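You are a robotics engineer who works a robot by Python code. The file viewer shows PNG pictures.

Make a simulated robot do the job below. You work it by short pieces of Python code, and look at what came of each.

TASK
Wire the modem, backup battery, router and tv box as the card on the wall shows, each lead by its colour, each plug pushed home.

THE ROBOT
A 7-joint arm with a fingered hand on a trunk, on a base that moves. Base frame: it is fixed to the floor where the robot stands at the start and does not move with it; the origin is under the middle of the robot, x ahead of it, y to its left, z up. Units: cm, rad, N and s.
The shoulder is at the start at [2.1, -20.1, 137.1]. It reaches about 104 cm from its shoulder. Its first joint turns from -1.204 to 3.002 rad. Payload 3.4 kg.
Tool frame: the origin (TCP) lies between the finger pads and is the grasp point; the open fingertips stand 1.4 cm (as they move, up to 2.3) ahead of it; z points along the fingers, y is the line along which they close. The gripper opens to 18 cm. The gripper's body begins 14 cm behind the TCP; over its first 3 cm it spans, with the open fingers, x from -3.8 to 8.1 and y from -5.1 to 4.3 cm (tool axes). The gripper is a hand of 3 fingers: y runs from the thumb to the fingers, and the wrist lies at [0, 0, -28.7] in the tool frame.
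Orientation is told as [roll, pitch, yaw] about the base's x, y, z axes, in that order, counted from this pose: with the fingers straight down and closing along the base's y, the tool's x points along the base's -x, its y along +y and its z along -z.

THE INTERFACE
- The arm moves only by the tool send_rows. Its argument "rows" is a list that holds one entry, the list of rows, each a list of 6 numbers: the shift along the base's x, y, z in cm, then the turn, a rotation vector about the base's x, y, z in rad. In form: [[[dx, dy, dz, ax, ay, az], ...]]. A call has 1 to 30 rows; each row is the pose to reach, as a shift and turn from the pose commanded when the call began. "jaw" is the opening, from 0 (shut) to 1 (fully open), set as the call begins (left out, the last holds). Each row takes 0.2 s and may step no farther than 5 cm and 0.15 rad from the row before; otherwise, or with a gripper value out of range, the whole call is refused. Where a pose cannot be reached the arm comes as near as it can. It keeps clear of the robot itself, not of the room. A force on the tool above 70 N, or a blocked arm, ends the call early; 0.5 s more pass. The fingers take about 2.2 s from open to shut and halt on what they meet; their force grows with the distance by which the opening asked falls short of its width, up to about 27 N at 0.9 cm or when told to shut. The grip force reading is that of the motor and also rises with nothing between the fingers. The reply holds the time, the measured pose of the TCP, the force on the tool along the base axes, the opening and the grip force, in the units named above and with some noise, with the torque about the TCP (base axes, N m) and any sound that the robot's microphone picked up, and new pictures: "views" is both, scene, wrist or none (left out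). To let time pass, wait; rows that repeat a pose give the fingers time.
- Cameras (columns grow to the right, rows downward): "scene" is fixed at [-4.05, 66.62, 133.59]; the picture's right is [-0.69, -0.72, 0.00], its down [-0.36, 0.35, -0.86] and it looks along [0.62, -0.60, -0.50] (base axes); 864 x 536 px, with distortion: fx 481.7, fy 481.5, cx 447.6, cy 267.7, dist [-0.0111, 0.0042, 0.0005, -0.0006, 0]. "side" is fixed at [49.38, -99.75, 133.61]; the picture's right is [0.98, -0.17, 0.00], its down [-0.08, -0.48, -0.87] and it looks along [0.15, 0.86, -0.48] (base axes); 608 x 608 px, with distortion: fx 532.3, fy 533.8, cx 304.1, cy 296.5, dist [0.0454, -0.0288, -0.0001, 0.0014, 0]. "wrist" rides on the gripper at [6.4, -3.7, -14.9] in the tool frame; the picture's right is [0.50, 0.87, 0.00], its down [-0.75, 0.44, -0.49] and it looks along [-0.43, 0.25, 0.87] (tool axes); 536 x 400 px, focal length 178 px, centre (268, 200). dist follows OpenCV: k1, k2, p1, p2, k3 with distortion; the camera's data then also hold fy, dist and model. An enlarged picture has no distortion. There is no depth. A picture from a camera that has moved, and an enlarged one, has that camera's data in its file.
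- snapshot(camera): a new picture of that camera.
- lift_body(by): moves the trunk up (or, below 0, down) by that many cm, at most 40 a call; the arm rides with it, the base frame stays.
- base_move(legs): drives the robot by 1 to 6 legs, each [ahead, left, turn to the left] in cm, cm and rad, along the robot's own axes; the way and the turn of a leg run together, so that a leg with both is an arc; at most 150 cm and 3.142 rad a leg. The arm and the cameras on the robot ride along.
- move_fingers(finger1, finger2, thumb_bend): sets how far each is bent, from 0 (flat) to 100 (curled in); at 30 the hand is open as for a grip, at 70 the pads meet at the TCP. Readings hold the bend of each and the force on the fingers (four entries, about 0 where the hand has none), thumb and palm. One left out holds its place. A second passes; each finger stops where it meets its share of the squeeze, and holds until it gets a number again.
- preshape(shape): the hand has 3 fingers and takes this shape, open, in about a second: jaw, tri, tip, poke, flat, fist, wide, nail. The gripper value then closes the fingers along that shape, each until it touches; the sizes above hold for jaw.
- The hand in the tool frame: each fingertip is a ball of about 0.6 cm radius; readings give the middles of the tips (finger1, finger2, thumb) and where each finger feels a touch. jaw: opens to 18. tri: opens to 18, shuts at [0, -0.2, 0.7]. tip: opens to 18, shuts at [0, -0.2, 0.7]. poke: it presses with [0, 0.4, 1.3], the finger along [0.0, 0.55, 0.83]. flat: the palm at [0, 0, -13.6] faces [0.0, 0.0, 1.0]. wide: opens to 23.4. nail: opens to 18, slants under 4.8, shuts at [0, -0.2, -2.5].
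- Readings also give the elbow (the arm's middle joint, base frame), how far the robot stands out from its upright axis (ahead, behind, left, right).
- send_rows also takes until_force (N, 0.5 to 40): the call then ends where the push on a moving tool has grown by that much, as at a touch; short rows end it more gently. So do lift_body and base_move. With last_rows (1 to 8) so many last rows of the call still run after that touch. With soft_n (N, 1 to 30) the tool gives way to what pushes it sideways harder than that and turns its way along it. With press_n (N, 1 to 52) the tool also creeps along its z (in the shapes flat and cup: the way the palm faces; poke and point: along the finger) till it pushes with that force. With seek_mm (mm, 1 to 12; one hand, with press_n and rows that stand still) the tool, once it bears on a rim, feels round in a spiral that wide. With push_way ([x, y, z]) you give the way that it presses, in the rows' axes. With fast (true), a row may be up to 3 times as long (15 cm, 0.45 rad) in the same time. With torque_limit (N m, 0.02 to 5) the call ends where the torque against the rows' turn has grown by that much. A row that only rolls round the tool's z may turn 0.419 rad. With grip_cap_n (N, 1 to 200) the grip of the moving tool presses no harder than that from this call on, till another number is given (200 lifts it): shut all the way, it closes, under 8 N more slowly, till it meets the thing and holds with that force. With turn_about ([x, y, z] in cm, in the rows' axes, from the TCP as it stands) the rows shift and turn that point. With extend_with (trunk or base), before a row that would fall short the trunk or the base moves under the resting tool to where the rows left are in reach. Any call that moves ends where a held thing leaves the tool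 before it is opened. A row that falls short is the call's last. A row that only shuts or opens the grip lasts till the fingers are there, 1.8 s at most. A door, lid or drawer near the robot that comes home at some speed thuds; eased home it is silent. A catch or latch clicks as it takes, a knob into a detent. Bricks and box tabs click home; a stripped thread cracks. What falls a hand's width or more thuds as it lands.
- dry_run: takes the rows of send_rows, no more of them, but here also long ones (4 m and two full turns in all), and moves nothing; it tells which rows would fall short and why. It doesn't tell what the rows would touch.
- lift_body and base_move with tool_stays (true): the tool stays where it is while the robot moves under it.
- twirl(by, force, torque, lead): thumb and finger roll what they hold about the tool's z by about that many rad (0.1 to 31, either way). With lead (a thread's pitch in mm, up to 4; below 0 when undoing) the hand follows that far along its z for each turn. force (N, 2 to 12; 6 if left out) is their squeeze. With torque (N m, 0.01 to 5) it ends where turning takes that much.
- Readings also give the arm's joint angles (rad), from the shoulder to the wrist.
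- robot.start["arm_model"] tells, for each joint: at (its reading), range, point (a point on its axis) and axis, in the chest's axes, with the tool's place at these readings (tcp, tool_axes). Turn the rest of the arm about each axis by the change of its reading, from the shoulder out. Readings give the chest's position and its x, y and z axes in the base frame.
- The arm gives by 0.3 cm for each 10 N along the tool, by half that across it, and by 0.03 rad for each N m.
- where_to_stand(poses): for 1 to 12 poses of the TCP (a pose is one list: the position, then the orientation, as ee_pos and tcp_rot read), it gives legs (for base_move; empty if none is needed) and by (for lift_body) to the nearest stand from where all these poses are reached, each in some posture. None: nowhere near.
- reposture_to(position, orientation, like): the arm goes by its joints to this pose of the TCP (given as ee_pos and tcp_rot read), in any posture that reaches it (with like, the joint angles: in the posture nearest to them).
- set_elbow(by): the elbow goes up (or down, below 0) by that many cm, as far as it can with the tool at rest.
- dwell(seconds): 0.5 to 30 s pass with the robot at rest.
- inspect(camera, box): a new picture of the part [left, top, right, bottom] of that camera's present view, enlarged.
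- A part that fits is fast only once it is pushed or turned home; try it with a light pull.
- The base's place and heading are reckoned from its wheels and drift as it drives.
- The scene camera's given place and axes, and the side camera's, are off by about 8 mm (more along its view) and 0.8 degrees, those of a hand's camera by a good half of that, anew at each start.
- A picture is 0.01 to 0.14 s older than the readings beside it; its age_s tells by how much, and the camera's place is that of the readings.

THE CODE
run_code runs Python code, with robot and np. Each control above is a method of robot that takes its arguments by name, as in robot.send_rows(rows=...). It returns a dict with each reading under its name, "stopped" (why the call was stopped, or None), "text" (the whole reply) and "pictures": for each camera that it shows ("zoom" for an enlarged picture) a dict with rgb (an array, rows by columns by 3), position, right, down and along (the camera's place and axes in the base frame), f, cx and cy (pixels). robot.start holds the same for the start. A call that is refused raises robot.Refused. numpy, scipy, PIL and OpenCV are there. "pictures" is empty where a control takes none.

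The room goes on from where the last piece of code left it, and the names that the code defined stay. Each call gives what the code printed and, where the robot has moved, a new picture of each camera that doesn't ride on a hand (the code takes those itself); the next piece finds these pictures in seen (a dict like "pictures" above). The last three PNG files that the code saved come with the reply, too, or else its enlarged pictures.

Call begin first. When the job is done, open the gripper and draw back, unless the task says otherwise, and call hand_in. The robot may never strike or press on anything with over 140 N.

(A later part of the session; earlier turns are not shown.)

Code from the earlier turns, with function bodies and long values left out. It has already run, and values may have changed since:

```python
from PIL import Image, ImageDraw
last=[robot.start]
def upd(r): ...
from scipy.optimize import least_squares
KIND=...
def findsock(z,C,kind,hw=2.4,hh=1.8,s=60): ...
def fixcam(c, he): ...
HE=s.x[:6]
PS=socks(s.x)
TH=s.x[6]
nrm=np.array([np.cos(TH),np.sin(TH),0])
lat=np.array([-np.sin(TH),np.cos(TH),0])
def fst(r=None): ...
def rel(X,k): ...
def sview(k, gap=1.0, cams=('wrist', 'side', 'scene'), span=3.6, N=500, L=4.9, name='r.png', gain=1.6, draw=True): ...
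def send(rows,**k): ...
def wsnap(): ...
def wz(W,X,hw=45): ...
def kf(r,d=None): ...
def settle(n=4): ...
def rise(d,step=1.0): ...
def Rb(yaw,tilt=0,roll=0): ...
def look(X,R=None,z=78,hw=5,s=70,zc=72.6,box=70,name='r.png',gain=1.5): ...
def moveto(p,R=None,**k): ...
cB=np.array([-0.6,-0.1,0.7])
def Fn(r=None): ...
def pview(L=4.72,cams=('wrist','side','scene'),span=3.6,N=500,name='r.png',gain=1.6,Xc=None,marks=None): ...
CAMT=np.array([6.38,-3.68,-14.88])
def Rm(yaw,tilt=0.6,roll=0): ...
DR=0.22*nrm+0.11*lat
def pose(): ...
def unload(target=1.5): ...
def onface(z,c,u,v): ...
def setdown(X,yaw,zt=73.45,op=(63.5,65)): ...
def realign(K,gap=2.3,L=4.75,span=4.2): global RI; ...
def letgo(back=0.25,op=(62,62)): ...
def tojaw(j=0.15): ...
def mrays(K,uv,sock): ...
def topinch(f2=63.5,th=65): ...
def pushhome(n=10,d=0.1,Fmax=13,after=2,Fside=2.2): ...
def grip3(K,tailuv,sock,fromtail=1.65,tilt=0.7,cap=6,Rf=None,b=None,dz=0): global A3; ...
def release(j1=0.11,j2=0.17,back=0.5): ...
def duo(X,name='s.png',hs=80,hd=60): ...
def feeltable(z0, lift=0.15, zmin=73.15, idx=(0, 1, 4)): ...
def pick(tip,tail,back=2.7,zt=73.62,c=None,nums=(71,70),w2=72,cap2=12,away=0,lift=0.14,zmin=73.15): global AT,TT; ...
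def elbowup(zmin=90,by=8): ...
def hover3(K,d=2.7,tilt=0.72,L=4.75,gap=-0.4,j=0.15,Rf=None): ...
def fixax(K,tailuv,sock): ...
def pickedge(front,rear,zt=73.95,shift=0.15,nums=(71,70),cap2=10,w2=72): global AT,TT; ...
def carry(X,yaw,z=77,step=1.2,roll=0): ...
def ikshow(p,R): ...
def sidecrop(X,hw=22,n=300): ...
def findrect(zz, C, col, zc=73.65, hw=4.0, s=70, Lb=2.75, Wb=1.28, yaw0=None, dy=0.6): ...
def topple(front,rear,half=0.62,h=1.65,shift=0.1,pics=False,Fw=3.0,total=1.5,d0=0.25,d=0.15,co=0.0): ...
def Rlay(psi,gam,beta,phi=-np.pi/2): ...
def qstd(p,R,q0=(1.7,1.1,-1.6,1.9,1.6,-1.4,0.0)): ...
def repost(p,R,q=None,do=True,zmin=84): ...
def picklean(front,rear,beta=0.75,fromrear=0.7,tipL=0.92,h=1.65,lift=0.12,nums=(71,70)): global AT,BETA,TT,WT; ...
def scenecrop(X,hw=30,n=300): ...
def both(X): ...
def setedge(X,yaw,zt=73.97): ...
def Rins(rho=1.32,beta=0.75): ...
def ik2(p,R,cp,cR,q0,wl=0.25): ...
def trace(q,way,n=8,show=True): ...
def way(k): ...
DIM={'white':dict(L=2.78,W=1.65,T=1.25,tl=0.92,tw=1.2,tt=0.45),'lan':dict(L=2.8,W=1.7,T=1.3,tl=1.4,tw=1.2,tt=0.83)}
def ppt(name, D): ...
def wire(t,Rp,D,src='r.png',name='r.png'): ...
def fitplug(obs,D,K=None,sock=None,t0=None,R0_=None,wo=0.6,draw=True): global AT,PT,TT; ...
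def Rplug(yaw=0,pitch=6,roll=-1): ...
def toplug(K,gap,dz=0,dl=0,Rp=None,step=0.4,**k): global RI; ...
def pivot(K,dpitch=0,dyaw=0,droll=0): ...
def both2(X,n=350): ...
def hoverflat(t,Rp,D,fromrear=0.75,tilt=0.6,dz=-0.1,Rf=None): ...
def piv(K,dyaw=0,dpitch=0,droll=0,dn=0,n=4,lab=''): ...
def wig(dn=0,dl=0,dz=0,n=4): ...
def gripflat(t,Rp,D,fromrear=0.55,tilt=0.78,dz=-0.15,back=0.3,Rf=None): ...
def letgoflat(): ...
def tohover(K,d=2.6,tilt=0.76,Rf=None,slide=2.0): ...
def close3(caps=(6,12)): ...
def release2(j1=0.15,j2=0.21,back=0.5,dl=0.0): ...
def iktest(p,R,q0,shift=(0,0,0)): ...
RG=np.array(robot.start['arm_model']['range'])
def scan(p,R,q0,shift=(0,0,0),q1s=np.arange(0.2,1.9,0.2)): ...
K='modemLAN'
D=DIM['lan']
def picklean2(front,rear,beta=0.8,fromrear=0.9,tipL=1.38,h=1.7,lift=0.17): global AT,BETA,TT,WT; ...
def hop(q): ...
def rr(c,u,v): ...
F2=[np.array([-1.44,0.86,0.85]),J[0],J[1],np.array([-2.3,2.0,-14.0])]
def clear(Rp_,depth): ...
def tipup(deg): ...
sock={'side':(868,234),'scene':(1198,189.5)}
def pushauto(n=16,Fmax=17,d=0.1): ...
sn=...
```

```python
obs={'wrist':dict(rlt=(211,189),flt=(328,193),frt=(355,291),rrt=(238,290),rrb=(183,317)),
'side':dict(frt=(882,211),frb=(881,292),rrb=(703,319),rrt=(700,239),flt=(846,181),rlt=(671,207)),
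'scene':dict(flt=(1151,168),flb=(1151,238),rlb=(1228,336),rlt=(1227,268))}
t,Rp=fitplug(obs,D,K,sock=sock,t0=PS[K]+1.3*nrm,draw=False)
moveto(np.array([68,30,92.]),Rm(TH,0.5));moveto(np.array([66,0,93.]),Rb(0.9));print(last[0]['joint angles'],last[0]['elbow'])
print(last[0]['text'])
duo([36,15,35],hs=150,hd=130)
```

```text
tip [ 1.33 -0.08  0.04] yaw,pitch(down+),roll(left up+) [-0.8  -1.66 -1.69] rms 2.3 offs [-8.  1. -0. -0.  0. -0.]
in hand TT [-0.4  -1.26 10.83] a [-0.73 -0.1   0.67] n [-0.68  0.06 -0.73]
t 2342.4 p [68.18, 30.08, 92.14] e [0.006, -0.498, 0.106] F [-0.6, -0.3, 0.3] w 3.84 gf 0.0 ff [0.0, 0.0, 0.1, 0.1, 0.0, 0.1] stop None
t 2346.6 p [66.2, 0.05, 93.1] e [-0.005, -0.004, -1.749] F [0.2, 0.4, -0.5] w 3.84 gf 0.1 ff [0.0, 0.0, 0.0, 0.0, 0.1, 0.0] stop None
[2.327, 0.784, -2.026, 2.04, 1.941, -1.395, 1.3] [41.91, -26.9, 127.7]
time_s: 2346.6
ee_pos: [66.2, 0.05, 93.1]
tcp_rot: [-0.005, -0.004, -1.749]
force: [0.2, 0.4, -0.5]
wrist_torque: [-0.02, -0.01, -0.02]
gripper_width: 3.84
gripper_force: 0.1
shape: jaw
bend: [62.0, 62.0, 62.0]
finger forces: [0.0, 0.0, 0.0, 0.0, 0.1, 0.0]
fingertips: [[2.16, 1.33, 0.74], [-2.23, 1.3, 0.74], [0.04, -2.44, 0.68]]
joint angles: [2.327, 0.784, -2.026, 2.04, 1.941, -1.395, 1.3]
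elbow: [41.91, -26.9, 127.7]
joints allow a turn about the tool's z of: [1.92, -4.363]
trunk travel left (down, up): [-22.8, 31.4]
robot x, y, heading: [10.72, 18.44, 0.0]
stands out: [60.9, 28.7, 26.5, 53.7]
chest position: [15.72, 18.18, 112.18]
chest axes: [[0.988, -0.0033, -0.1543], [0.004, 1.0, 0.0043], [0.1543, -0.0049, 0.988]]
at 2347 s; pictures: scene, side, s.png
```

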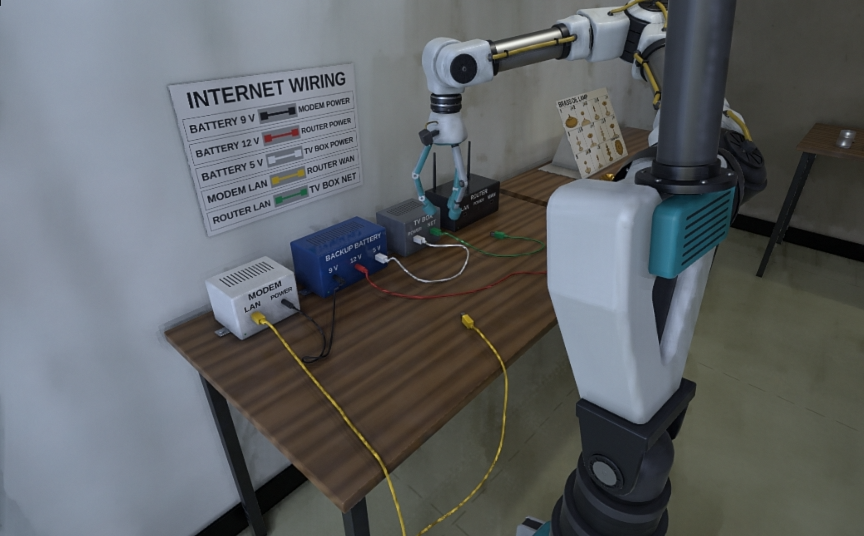

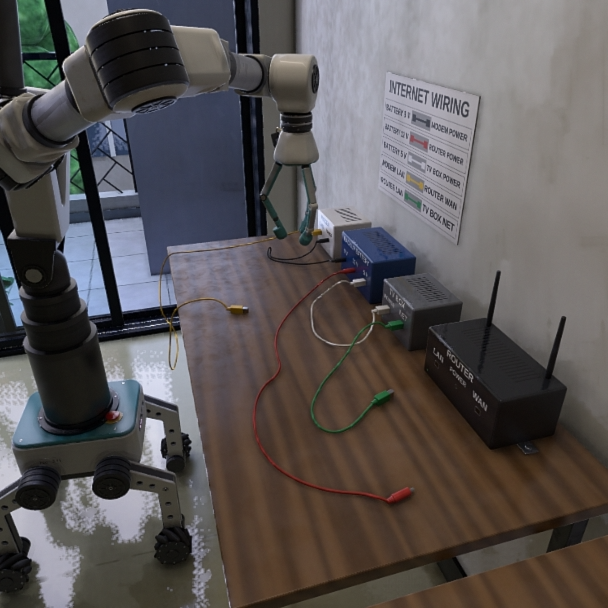

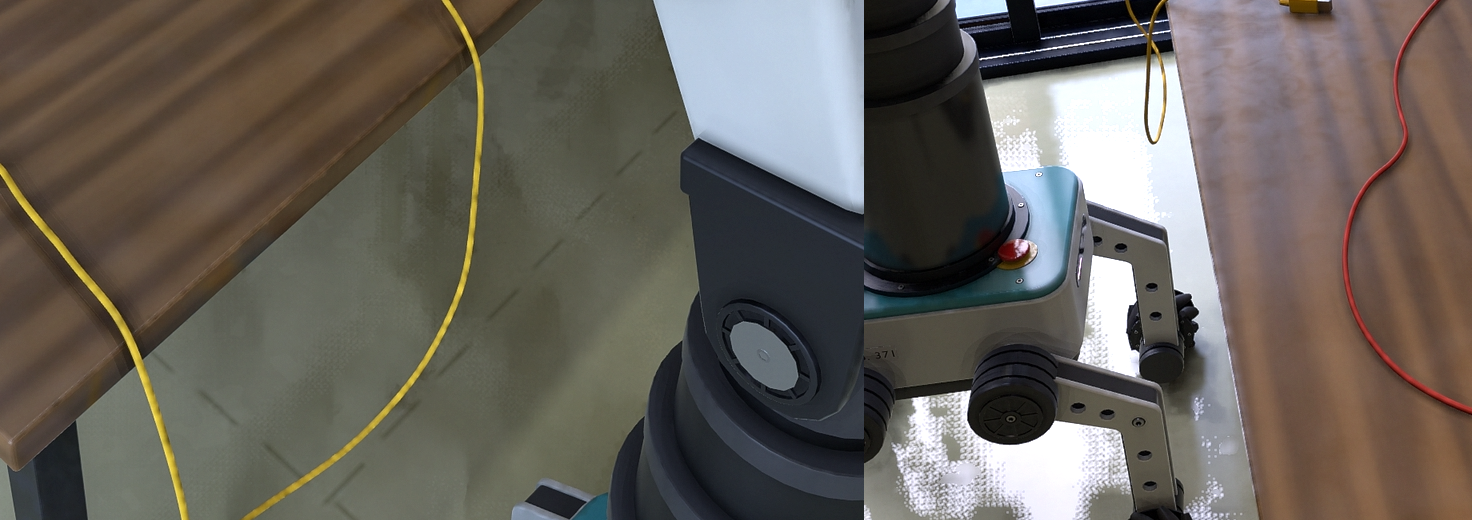

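```python
import inspect
print(last[0]['text'][:1500])
r=upd(robot.set_elbow(by=-10));kf(r);print(r['elbow'],r['joint angles'])
r=upd(robot.base_move(legs=[[1.5,-18.5,0]]));kf(r);print(r['text'][:1500])
```

```text
time_s: 2346.6
ee_pos: [66.2, 0.05, 93.1]
tcp_rot: [-0.005, -0.004, -1.749]
force: [0.2, 0.4, -0.5]
wrist_torque: [-0.02, -0.01, -0.02]
gripper_width: 3.84
gripper_force: 0.1
shape: jaw
bend: [62.0, 62.0, 62.0]
finger forces: [0.0, 0.0, 0.0, 0.0, 0.1, 0.0]
fingertips: [[2.16, 1.33, 0.74], [-2.23, 1.3, 0.74], [0.04, -2.44, 0.68]]
joint angles: [2.327, 0.784, -2.026, 2.04, 1.941, -1.395, 1.3]
elbow: [41.91, -26.9, 127.7]
joints allow a turn about the tool's z of: [1.92, -4.363]
trunk travel left (down, up): [-22.8, 31.4]
robot x, y, heading: [10.72, 18.44, 0.0]
stands out: [60.9, 28.7, 26.5, 53.7]
chest position: [15.72, 18.18, 112.18]
chest axes: [[0.988, -0.0033, -0.1543], [0.004, 1.0, 0.0043], [0.1543, -0.0049, 0.988]]
[44.03, -28.76, 117.97] [1.934, 0.857, -1.553, 2.049, 1.777, -1.672, 1.381]
time_s: 2349.6
ee_pos: [67.66, -17.4, 93.18]
tcp_rot: [-0.003, -0.011, -1.748]
force: [-0.3, 0.7, -0.2]
wrist_torque: [-0.03, -0.02, 0.04]
gripper_width: 3.84
gripper_force: 0.1
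shape: jaw
bend: [62.0, 62.0, 62.0]
finger forces: [0.1, 0.0, 0.1, 0.1, 0.1, 0.1]
fingertips: [[2.16, 1.33, 0.74], [-2.23, 1.3, 0.74], [0.04, -2.44, 0.68]]
joint angles: [1.937, 0.841, -1.555, 2.047, 1.778, -1.674, 1.391]
elbow: [45.8, -46.38, 118.3]
trunk travel left (down, up): [-23.1, 31.2]
robot x, y, heading: [12.52, 0.46, -0.001]
stands out: [60.9, 28.6, 26.8, 53.8]
chest position: [17.16, 0.04, 112.38]
chest axes: [[0.9884, -0.0013, -0.1518], [0.0016, 1.0, 0.0023], [0.1518, -0.0026, 0.9884]]
at 2350 s; pictures: scene, side
```

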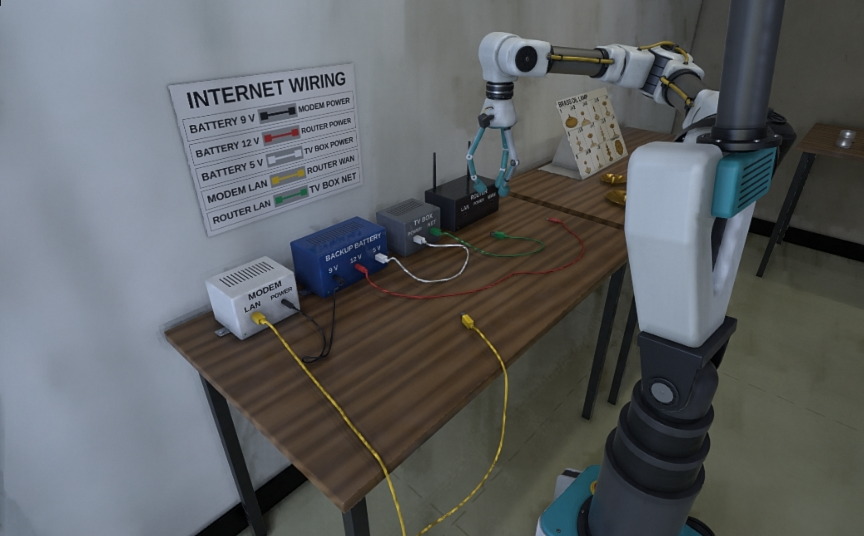

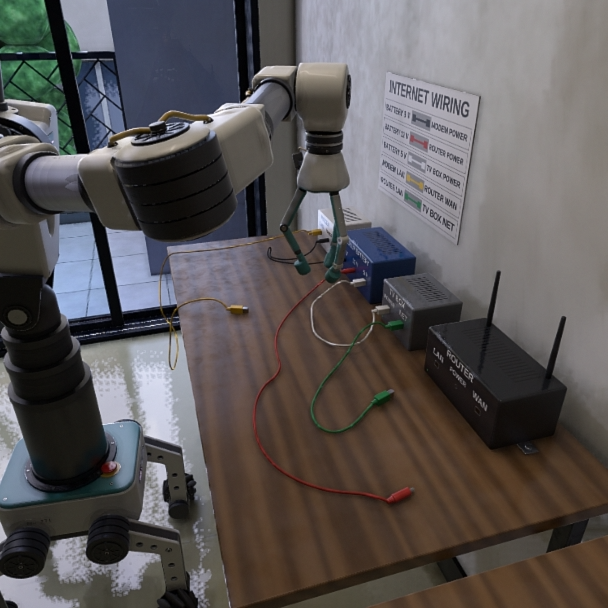

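```python
print(KIND, CAMT)
def socks(keys,hw=48):
    W=wsnap();out={};ims=[]
    for k in keys:
        cc=fixcam(wz(W,PS[k],hw),HE);X,sc,im=findsock(cc,PS[k],KIND[k],2.0,1.8)
        print(k,rel(X,k),round(sc,2),'cam',cc['position'].round(1));out[k]=(cc['position'].copy(),X,sc);ims.append(np.clip(im*2.0,0,255).astype(np.uint8))
    return out,np.hstack(ims)
R=Rm(TH,0.6);P=PS['rLAN']-12*nrm;P[2]=86
ikshow(P,R)
R2=Rb(0.9,0.5);ikshow(P,R2)
```

```text
{'modemLAN': 'lan', 'modemPWR': 'dc', 'b9': 'dc', 'b12': 'dc', 'b5': 'usb', 'tvP': 'usb', 'tvN': 'lan', 'rLAN': 'lan', 'rP': 'dc', 'rWAN': 'lan'} [  6.38  -3.68 -14.88]
[ 1.81  1.29 -1.86  2.29  0.93 -1.06 -0.49] 0.0 elbow [ 32.69 -55.27 112.74] wrist [ 59.14 -29.95 109.71]
[ 1.72  1.27 -1.58  1.99  1.67 -1.07  0.87] 0.0 elbow [ 33.5  -54.95 112.34] wrist [ 66.69 -38.98 111.2 ]
at 2350 s; pictures: none, as the robot has not moved
```

```python
P=PS['rLAN']-11*nrm+2*lat;P[2]=84
moveto(P+[0,0,5]-2*nrm,Rb(0.9,0.5),step=2);moveto(P,Rb(0.9,0.5),step=2);settle(4)
o1,i1=socks(['tvN','rLAN','rP','rWAN'])
P=PS['rP']-11*nrm-1*lat;P[2]=84
moveto(P,Rb(0.5,0.5),step=2);settle(4)
o2,i2=socks(['tvN','rLAN','rP','rWAN'])
Image.fromarray(np.vstack([i1,i2])).save('r.png');print(last[0]['joint angles'])
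```

```text
t 2351.3 p [74.08, -26.84, 88.81] e [0.247, 0.441, -1.691] F [0.6, 0.5, -0.2] w 3.84 gf 0.0 ff [0.0, 0.0, 0.0, 0.1, 0.0, 0.0] stop None
t 2352.3 p [75.95, -25.94, 84.0] e [0.251, 0.435, -1.698] F [0.3, 0.4, 0.2] w 3.84 gf 0.0 ff [0.0, 0.1, 0.1, 0.0, 0.0, 0.1] stop None
tvN [-0.    0.03  0.59] 0.33 cam [ 68.7 -25.3  98. ]
rLAN [-0.   -0.41 -0.45] 0.97 cam [ 68.7 -25.3  98. ]
rP [-0.   -0.53 -0.45] 0.92 cam [ 68.7 -25.3  98. ]
rWAN [-0.   -0.67 -0.45] 0.97 cam [ 68.7 -25.3  98. ]
t 2356.9 p [76.98, -35.52, 84.17] e [0.251, 0.44, -2.095] F [0.5, -0.7, -0.5] w 3.84 gf 0.0 ff [0.0, 0.0, 0.1, 0.1, 0.0, 0.0] stop None
tvN [0. 1. 1.] 0.0 cam [ 70.6 -32.2  98. ]
rLAN [ 0.   -0.24 -0.37] 0.96 cam [ 70.6 -32.2  98. ]
rP [ 0.   -0.31 -0.37] 0.15 cam [ 70.6 -32.2  98. ]
rWAN [-0.   -0.44 -0.38] 0.96 cam [ 70.6 -32.2  98. ]
[1.609, 1.328, -1.532, 2.007, 1.412, -1.028, 1.29]
at 2360 s; pictures: scene, side, r.png
```

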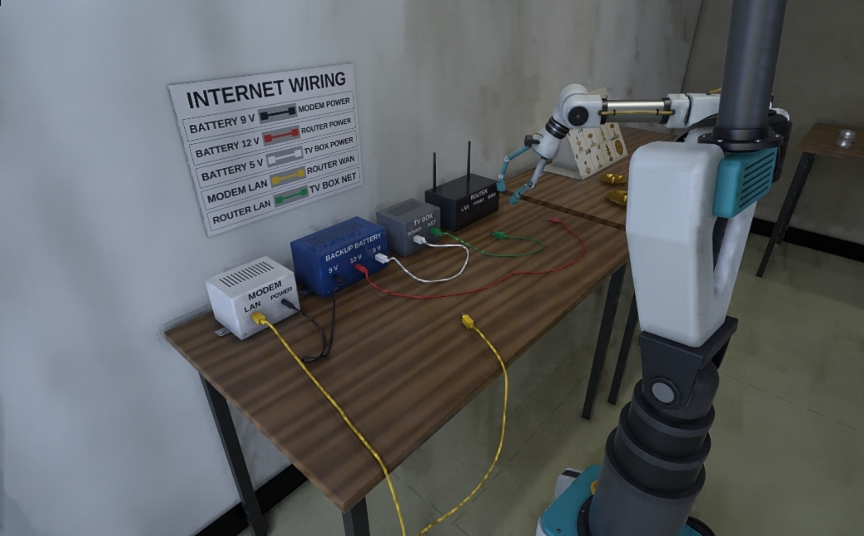

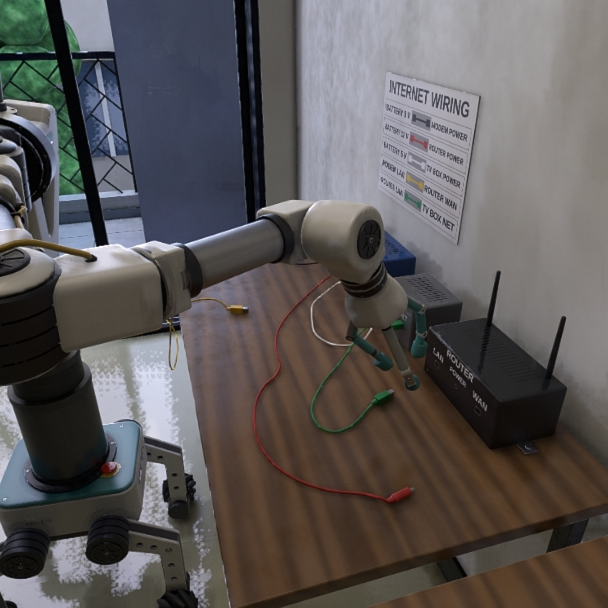

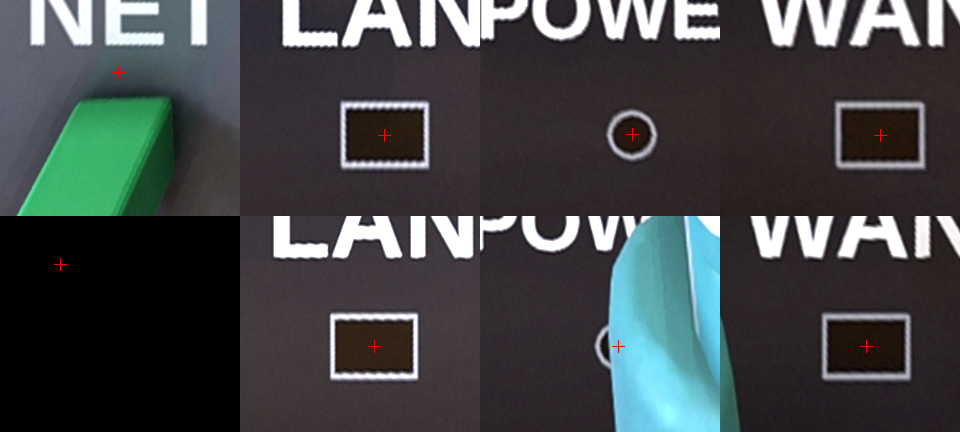

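```python
def solvedr(os_):
    def f(x):
        res=[]
        for o in os_:
            for k,(c,X,sc) in o.items():
                if sc<0.8: continue
                d=(X-c)/np.linalg.norm(X-c);e=PS[k]+[x[0],x[1],0]-c;res+=list(e-d*(e@d))
        return np.array(res)
    s=least_squares(f,[0,0]);print(s.x,np.abs(s.fun).max());return np.array([s.x[0],s.x[1],0])
dd=solvedr([o1,o2]);DR=DR+dd;print(DR)
moveto([72,-31,86],Rb(0.6),step=2)
topinch()
zz,C,im=look([76,-30.5],Rb(0.6),z=79,zc=73.7,hw=5,s=80)
fr,re_=findrect(zz,C,'green',zc=73.7,hw=4,yaw0=0.6)
```

```text
[-0.3  -0.34] 0.048388103968573404
[-0.1  -0.21  0.  ]
t 2361.7 p [71.89, -31.24, 86.12] e [0.009, 0.003, -2.049] F [0.3, -0.8, -0.2] w 3.84 gf 0.0 ff [0.1, 0.0, 0.0, 0.0, 0.0, 0.0] stop None
   [100.0, 100.0, 70.0] [[-2.55, -1.2, -18.69], [3.69, -3.27, -7.01], [0.02, 4.97, -0.69]] [0.1, 0.0, 0.0, 0.1, 0.1, 0.1] None F [0.5, 0.1, -0.1] [71.93, -31.24, 86.1]
   [100.0, 63.0, 64.0] [[-2.48, -1.25, -18.64], [-1.87, 1.15, 0.78], [0.01, -1.75, 0.69]] [0.0, 0.1, 0.1, 0.0, 0.0, 0.0] None F [-0.6, 0.5, -0.3] [71.93, -31.23, 86.09]
t 2376.3 p [76.15, -36.67, 78.98] e [-0.009, -0.004, -2.051] F [-0.1, 0.4, -0.4] w 18.07 gf 0.1 ff [0.1, 0.0, 0.1, 0.0, 0.0, 0.0] stop None
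body [ 75.9  -30.11] len 3.03 wid 1.32 yaw 0.451
at 2376 s; pictures: scene, side, r.png
```

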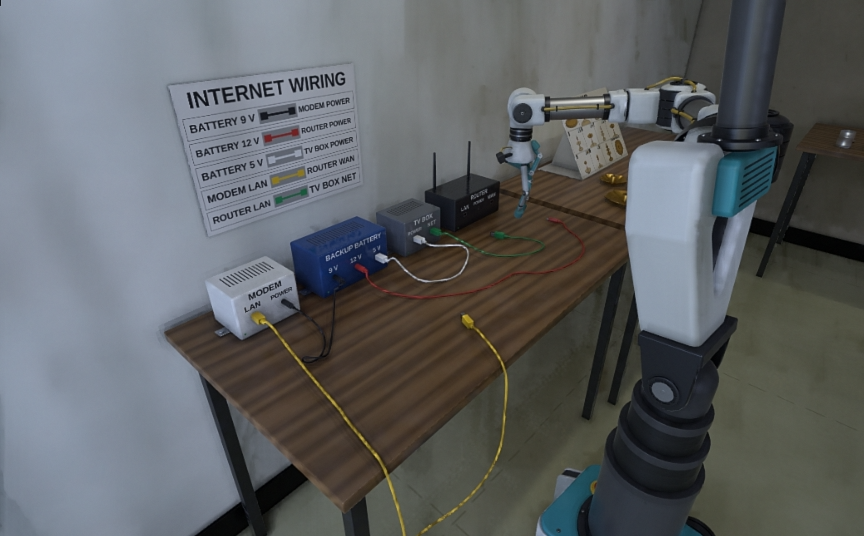

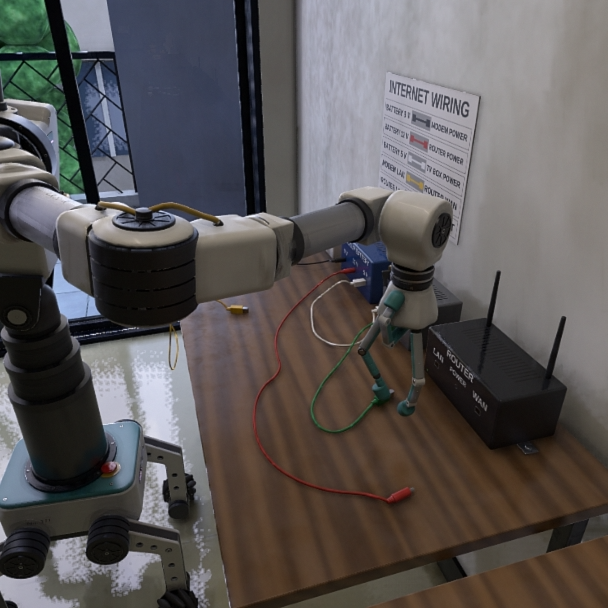

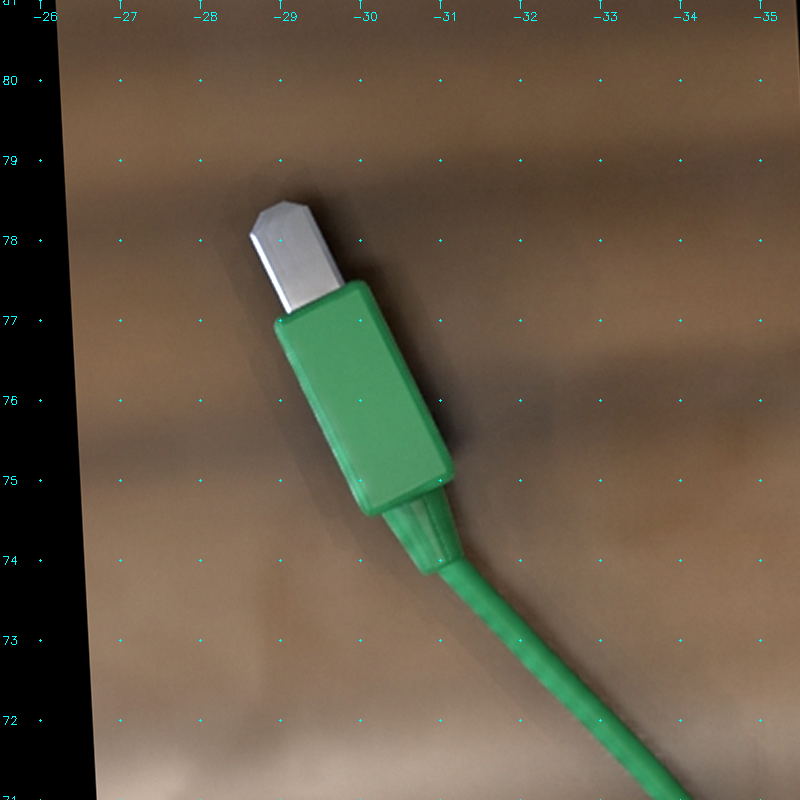

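```python
a=(fr-re_)/np.linalg.norm(fr-re_);re_=fr-2.75*a;print(fr,re_)
r=last[0];cp=np.array(r['chest position']);cR=np.array(r['chest axes']).T
G=np.r_[re_+0.9*a,73.55];R=Rb(0.451,0.8);q,e=ikshow(G-R@cB,R)
Ri=Rins(1.35,0.8);Pi=PS['rLAN']-3.5*nrm-Ri@cB
scan(Pi,Ri,[0.66,1.1,-0.6,1.42,2.5,-0.78,1.04])
```

```text
[ 77.26 -29.45] [ 74.79 -30.65]
[ 1.13  1.39 -1.54  2.09  0.6  -0.44  1.85] 0.0 elbow [ 27.14 -56.93 106.76] wrist [ 56.77 -39.33  94.45]
   [ 0.4   0.75 -0.09  1.47  2.03 -0.91  1.2 ] elbow [ 29. -46.  86.] wrist [ 65. -50.  81.]
   [ 0.6   1.01 -0.57  1.4   2.56 -0.72  0.91] elbow [ 31. -51.  94.] wrist [ 65. -50.  81.]
   [ 0.8   1.08 -0.89  1.34  2.86 -0.7   0.72] elbow [ 32. -53.  98.] wrist [ 65. -50.  81.]
at 2376 s; pictures: none, as the robot has not moved
```

```python
D=DIM['lan'];K='rLAN'
picklean2(fr,re_,beta=0.8);print(last[0]['joint angles'],last[0]['elbow'])
```

```text
t 2378.6 p [75.34, -30.41, 79.44] e [0.458, 0.686, -2.038] F [-0.1, -0.7, 0.9] w 18.07 gf 0.1 ff [0.1, 0.0, 0.1, 0.0, 0.1, 0.0] stop None
t 2381.5 p [75.35, -30.38, 75.4] e [0.453, 0.685, -2.032] F [-0.8, -0.2, 0.8] w 18.07 gf 0.2 ff [0.1, 0.1, 0.0, 0.0, 0.0, 0.0] stop None
t 2382.6 p [75.27, -30.42, 74.44] e [0.442, 0.688, -2.048] F [0.2, 1.1, 0.7] w 18.07 gf 0.0 ff [0.0, 0.0, 0.1, 0.0, 0.0, 0.0] stop None
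[1.19, 1.388, -1.609, 2.105, 0.585, -0.456, 1.881] [27.31, -56.95, 107.16]
  table felt at 74.15 0.4 [None, [-2.09, 0.75, 1.48], None]
pinch height 1.3955610453808163
   [100.0, 65.0, 70.0] [[-2.48, -1.25, -18.64], [-1.37, 1.02, 0.8], [-0.03, -0.8, 0.82]] [0.0, 3.1, 0.0, 0.0, 3.0, 0.1] [None, [-1.08, 0.54, 0.8], [-0.2, -0.42, 0.81]] F [-0.1, -0.7, -0.6] [75.15, -30.32, 74.07]
t 2389.2 p [75.31, -30.38, 74.91] e [0.441, 0.688, -2.046] F [-0.1, 0.4, 0.1] w 18.15 gf 2.5 ff [0.0, 3.1, 0.1, 0.1, 3.0, 0.0] stop None
   [100.0, 65.0, 70.0] [[-2.48, -1.25, -18.64], [-1.37, 1.02, 0.8], [-0.03, -0.8, 0.82]] [0.0, 3.1, 0.1, 0.1, 3.0, 0.0] [None, [-1.1, 0.58, 0.74], [-0.25, -0.38, 0.78]] F [-0.1, 0.4, 0.1] [75.31, -30.38, 74.91]
   [100.0, 65.0, 70.0] [[-2.48, -1.25, -18.64], [-1.4, 1.03, 0.79], [-0.01, -0.64, 0.64]] [0.0, 5.7, 0.1, 0.0, 5.7, 0.0] [None, [-1.22, 0.71, 0.8], [-0.26, -0.27, 0.74]] F [-0.3, 0.7, -1.1] [75.3, -30.38, 74.92]
[1.197, 1.391, -1.604, 2.112, 0.606, -0.464, 1.868] [27.09, -57.35, 107.35]
at 2391 s; pictures: scene, side
```

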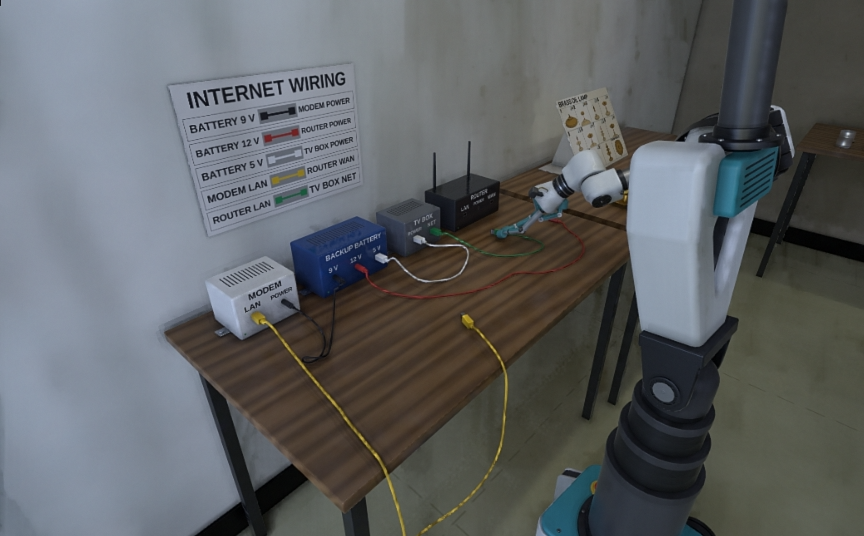

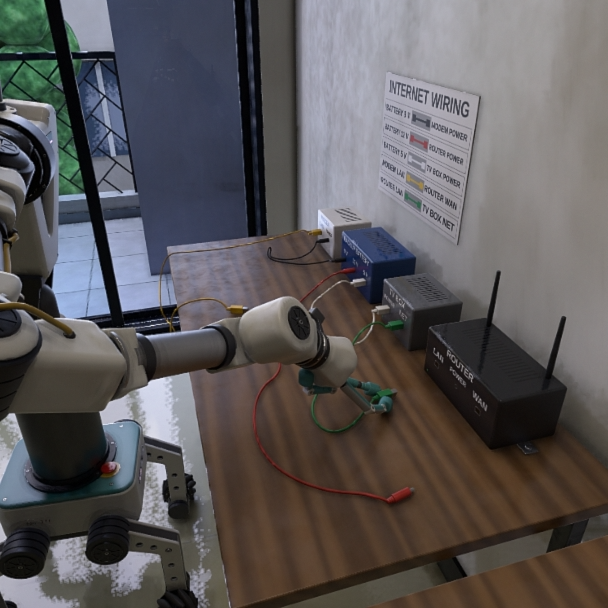

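```python
rise(5);fst()
P=PS[K]-9.5*nrm-1.5*lat;P[2]=82
moveto(P,Rb(0.9,0.8),step=1.5,astep=0.08);fst();print(last[0]['joint angles'],last[0]['elbow'])
moveto(PS[K]-7.5*nrm+[0,0,5],Rins(1.35,0.8),step=1.5,astep=0.08);fst();print(last[0]['joint angles'],last[0]['elbow'])
pview(L=5.2)
```

```text
[100.0, 65.0, 70.0] [[-2.48, -1.25, -18.64], [-1.46, 0.96, 0.82], [0.04, -0.45, 0.71]] [0.1, 5.8, 0.1, 0.1, 5.7, 0.1] [None, [-1.24, 0.8, 0.83], [-0.29, -0.16, 0.76]] F [0.1, 0.1, -0.7] [75.38, -30.45, 79.88]
t 2394.6 p [77.66, -29.78, 82.0] e [0.454, 0.685, -1.58] F [-0.3, 0.1, -0.1] w 18.07 gf 5.9 ff [0.0, 5.7, 0.1, 0.1, 5.8, 0.0] stop None
   [100.0, 65.0, 71.0] [[-2.48, -1.25, -18.64], [-1.46, 0.96, 0.82], [0.04, -0.45, 0.71]] [0.0, 5.7, 0.1, 0.1, 5.8, 0.0] [None, [-1.21, 0.75, 0.81], [-0.33, -0.14, 0.65]] F [-0.3, 0.1, -0.1] [77.66, -29.78, 82.0]
[1.564, 1.34, -1.583, 1.916, 1.838, -0.688, 0.562] [30.66, -56.47, 109.87]
t 2399.3 p [79.37, -28.02, 81.72] e [-1.374, 0.638, 2.558] F [-0.2, -0.2, 0.5] w 18.08 gf 5.9 ff [0.0, 5.7, 0.0, 0.1, 5.9, 0.1] stop None
   [100.0, 65.0, 71.0] [[-2.48, -1.25, -18.64], [-1.46, 0.96, 0.82], [0.04, -0.45, 0.71]] [0.0, 5.7, 0.0, 0.1, 5.9, 0.1] [None, [-1.19, 0.68, 0.74], [-0.32, -0.16, 0.66]] F [-0.2, -0.2, 0.5] [79.37, -28.02, 81.72]
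[0.717, 1.25, -0.819, 1.616, 2.876, -0.578, 0.785] [28.18, -55.57, 101.33]
at 2400 s; pictures: scene, side, r.png
```

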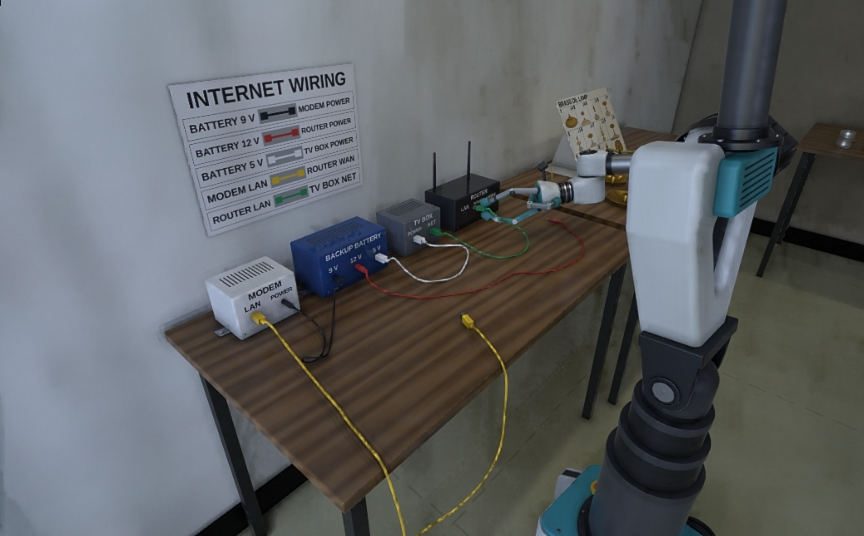

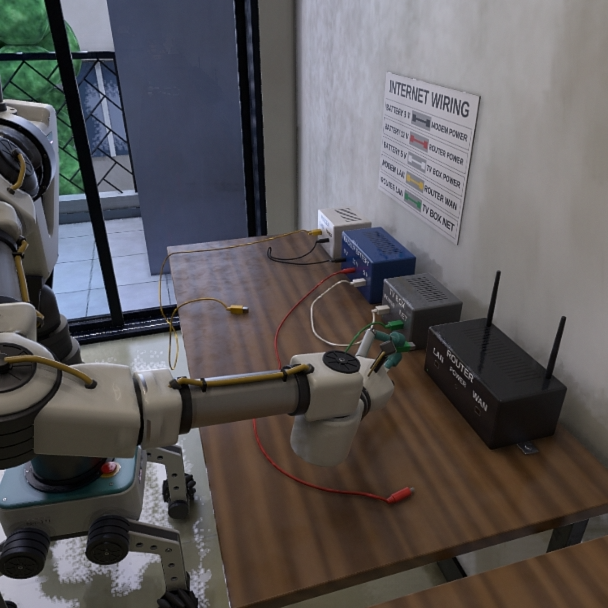

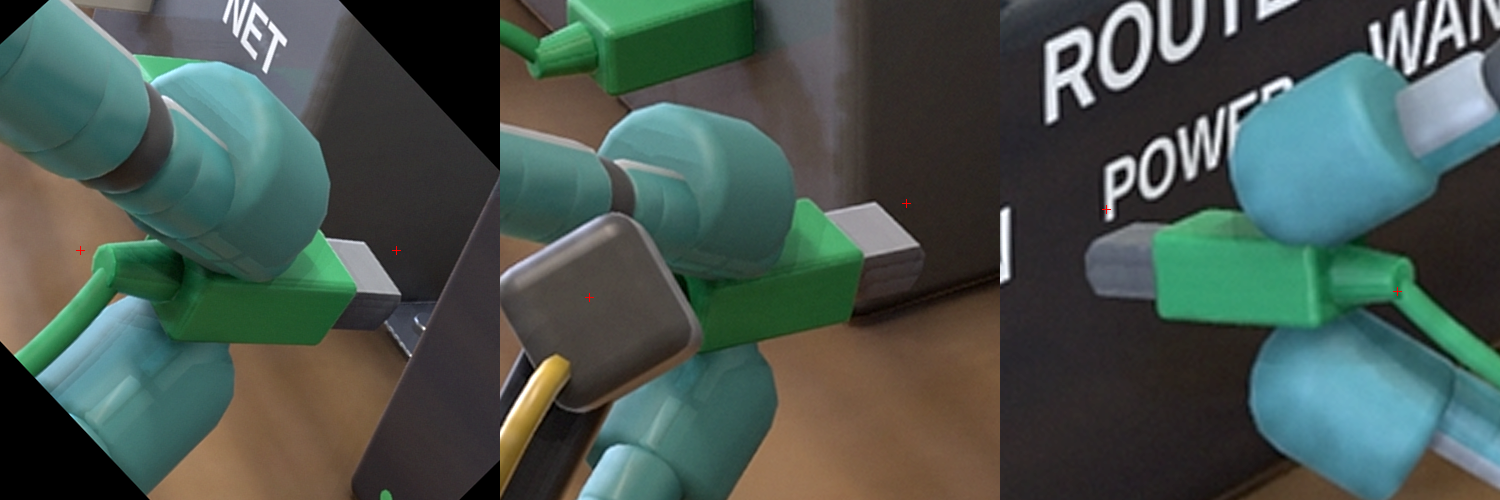

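```python
print(RG)
obs={'wrist':{'frt':(356,288),'frb':(321,343),'rrb':(166,338),'flt':(320,230)},'side':{'frt':(863,256),'frb':(850,320),'flt':(808,198),'rrt':(706,285)},'scene':{'flt':(1156,232),'flb':(1159,318),'rlb':(1318,328),'rlt':(1314,252)}}
t,Rp=fitplug(obs,D,K)
```

```text
[[-1.15  2.97]
 [-0.4   2.57]
 [-2.57  2.57]
 [ 0.03  2.51]
 [-2.86  2.86]
 [-2.01  2.01]
 [-3.    3.  ]]
tip [-4.13  1.3   3.85] yaw,pitch(down+),roll(left up+) [2.4  8.2  4.82] rms 3.6 offs [ 2. -1.  1. -1.  3.  2.]
in hand TT [0.73 1.36 3.49] a [0.5  0.41 0.76] n [ 0.72 -0.69 -0.1 ]
at 2400 s; pictures: w.png
```

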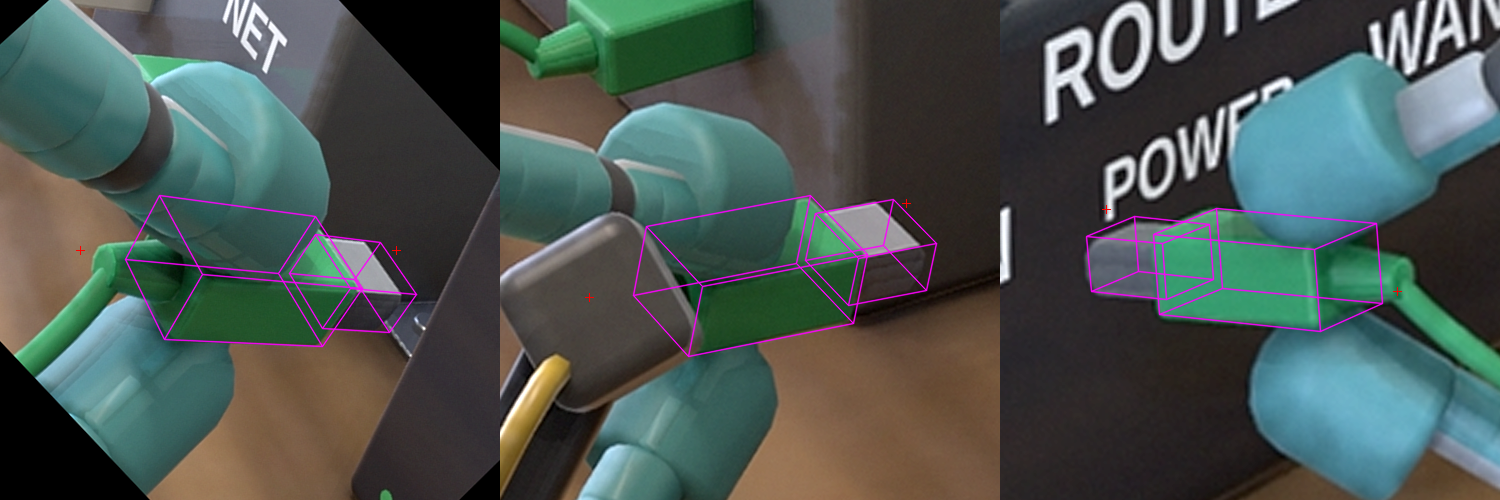

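```python
r=upd(robot.set_elbow(by=-5));kf(r,np.zeros(3));print(r['joint angles'],r['elbow'])
toplug(K,2,dz=2,Rp=Rplug(0,6,-1));print(last[0]['joint angles'],last[0]['elbow'])
toplug(K,0.9,dz=0.3,Rp=Rplug(0,6,-1));print(last[0]['joint angles'],last[0]['elbow']);fst()
p,R=pose();print([(p+R@x).round(2) for x in F2])
sview(K,0.9,draw=False,L=4)
```

```text
[0.405, 1.129, -0.38, 1.682, 2.491, -0.616, 1.068] [25.61, -54.09, 95.95]
t 2403.2 p [81.5, -28.74, 79.74] e [-1.306, 0.733, 2.573] F [0.5, 0.9, 0.4] w 18.08 gf 5.9 ff [0.1, 5.7, 0.0, 0.0, 5.7, 0.0] stop None
[0.45, 1.098, -0.428, 1.655, 2.388, -0.572, 1.042] [26.57, -53.2, 95.01]
t 2404.8 p [82.67, -28.73, 78.06] e [-1.304, 0.735, 2.572] F [0.1, 0.0, 0.2] w 18.08 gf 6.0 ff [0.0, 5.8, 0.1, 0.0, 5.8, 0.0] stop None
[0.48, 1.042, -0.438, 1.587, 2.36, -0.607, 1.021] [27.93, -52.45, 93.86]
   [100.0, 65.0, 71.0] [[-2.48, -1.25, -18.64], [-1.46, 0.96, 0.82], [0.04, -0.45, 0.71]] [0.0, 5.8, 0.1, 0.0, 5.8, 0.0] [None, [-1.23, 0.64, 0.91], [-0.32, -0.21, 0.74]] F [0.1, 0.0, 0.2] [82.67, -28.73, 78.06]
[array([ 82.77, -27.85,  76.34]), array([ 80.54, -29.82,  74.05]), array([ 76.79, -33.16,  73.55]), array([ 72.75, -38.8 ,  77.85])]
wrist socket seen at [ 0.   -0.09 -0.06] 0.81 True
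side socket seen at [ 0.   -0.04  0.  ] 0.87 True
scene socket seen at [ 0.   -0.07 -0.02] 0.84 True
at 2405 s; pictures: scene, side, r.png
```

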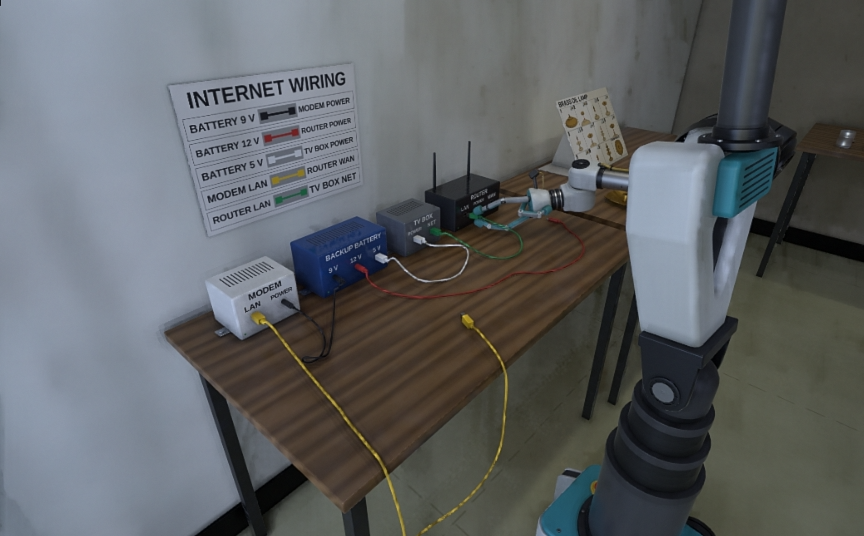

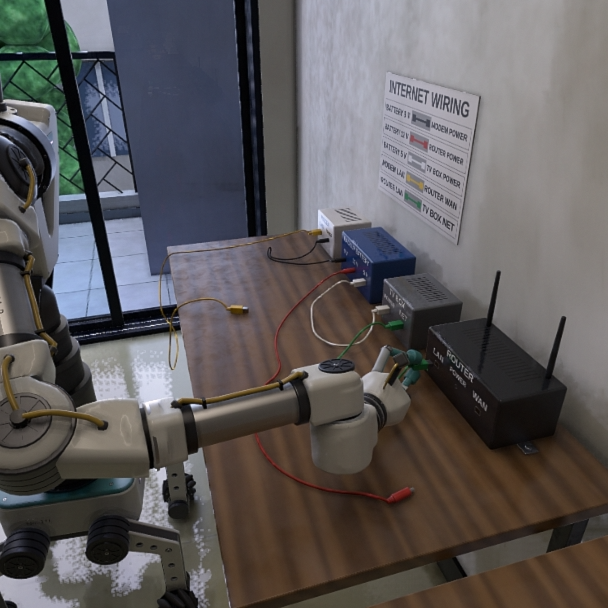

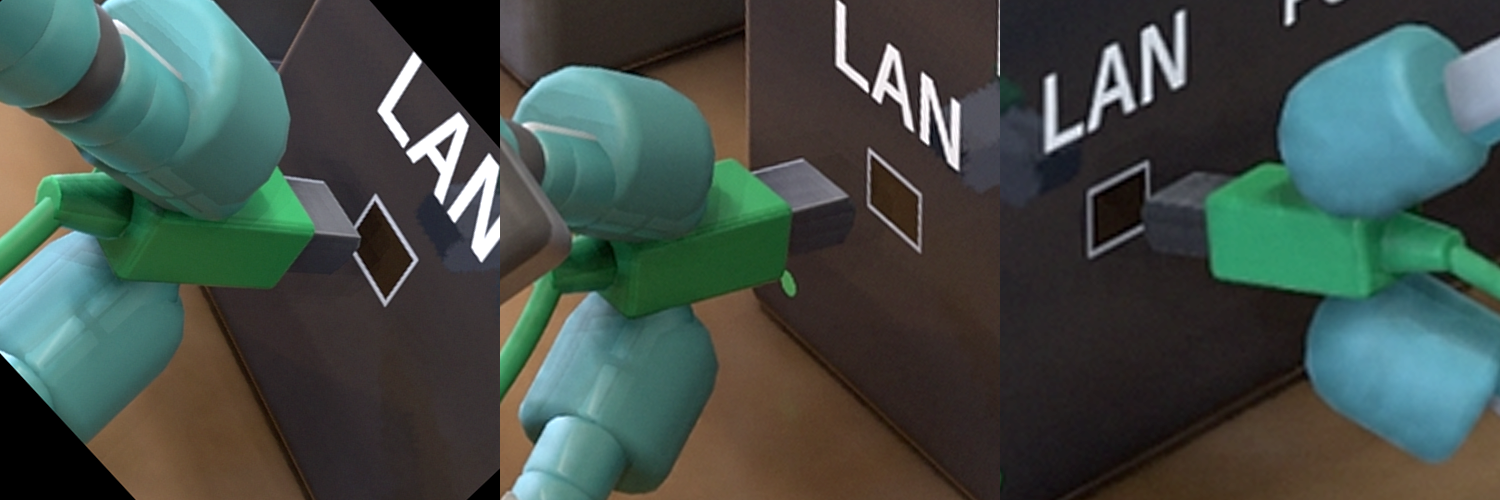

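```python
obs={'wrist':{'frt':(313,230),'frb':(274,288),'rrb':(117,280),'flt':(276,168)},'side':{'frt':(790,211),'frb':(782,277),'flt':(733,159),'rrb':(637,317),'rrt':(640,252)},'scene':{'flt':(1207,197),'flb':(1213,277),'rlb':(1368,298),'rlt':(1364,222)}}
sock={'wrist':(380.5,249.5),'side':(894,199.5),'scene':(1119,209)}
t,Rp=fitplug(obs,D,K,sock=sock)
```

```text
tip [-0.91  0.15  0.31] yaw,pitch(down+),roll(left up+) [2.52 7.07 0.33] rms 4.2 offs [ 0. -0.  0.  0.  0.  0.]
in hand TT [0.67 1.25 3.56] a [0.47 0.4  0.79] n [ 0.74 -0.67 -0.1 ]
at 2405 s; pictures: w.png
```

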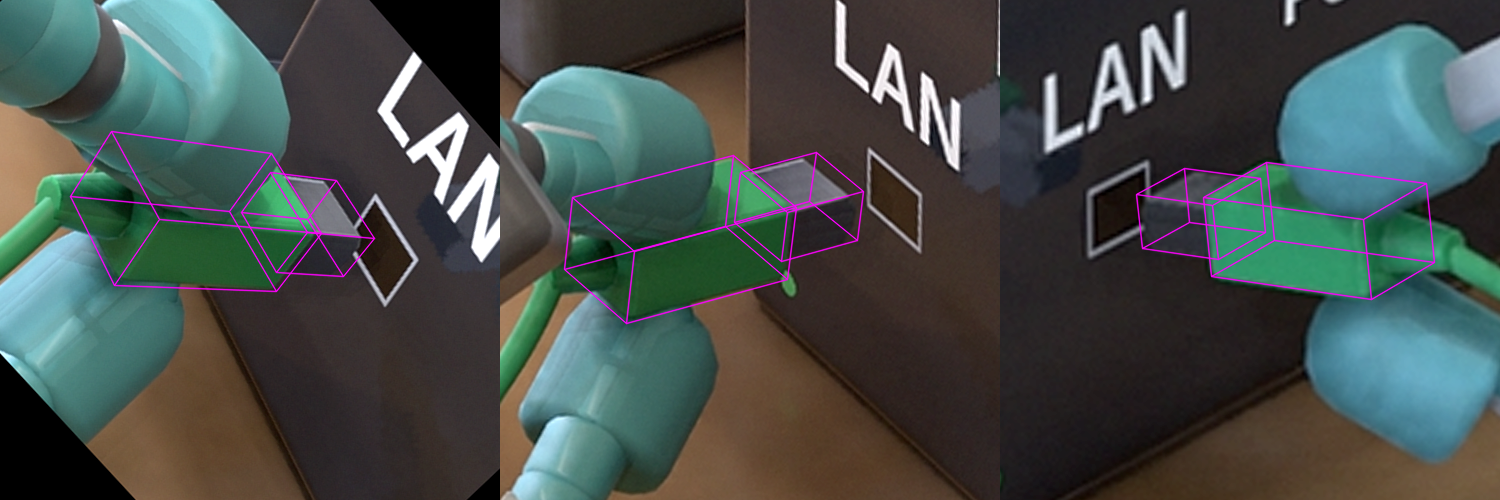

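```python
toplug(K,0.3,dz=0.03,Rp=Rplug(0,5,-0.5));fst()
p,R=pose();print([(p+R@x).round(2) for x in F2])
sview(K,0.3,draw=False,L=4)
```

```text
t 2406.3 p [83.32, -28.7, 77.7] e [-1.324, 0.776, 2.516] F [-0.8, 0.6, -0.3] w 18.08 gf 6.0 ff [0.0, 5.8, 0.0, 0.0, 5.8, 0.0] stop None
   [100.0, 65.0, 71.0] [[-2.48, -1.25, -18.64], [-1.46, 0.96, 0.82], [0.04, -0.45, 0.71]] [0.0, 5.8, 0.0, 0.0, 5.8, 0.0] [None, [-1.24, 0.73, 0.79], [-0.33, -0.14, 0.59]] F [-0.8, 0.6, -0.3] [83.32, -28.7, 77.7]
[array([ 83.43, -27.8 ,  75.95]), array([ 81.21, -29.7 ,  73.58]), array([ 77.35, -32.89,  72.96]), array([ 72.9 , -38.31,  77.15])]
wrist socket seen at [-0.   -0.15 -0.  ] 0.59 False
side socket seen at [-0.   -0.05 -0.01] 0.63 False
scene socket seen at [-0.   -0.07 -0.03] 0.75 True
at 2407 s; pictures: scene, side, r.png
```

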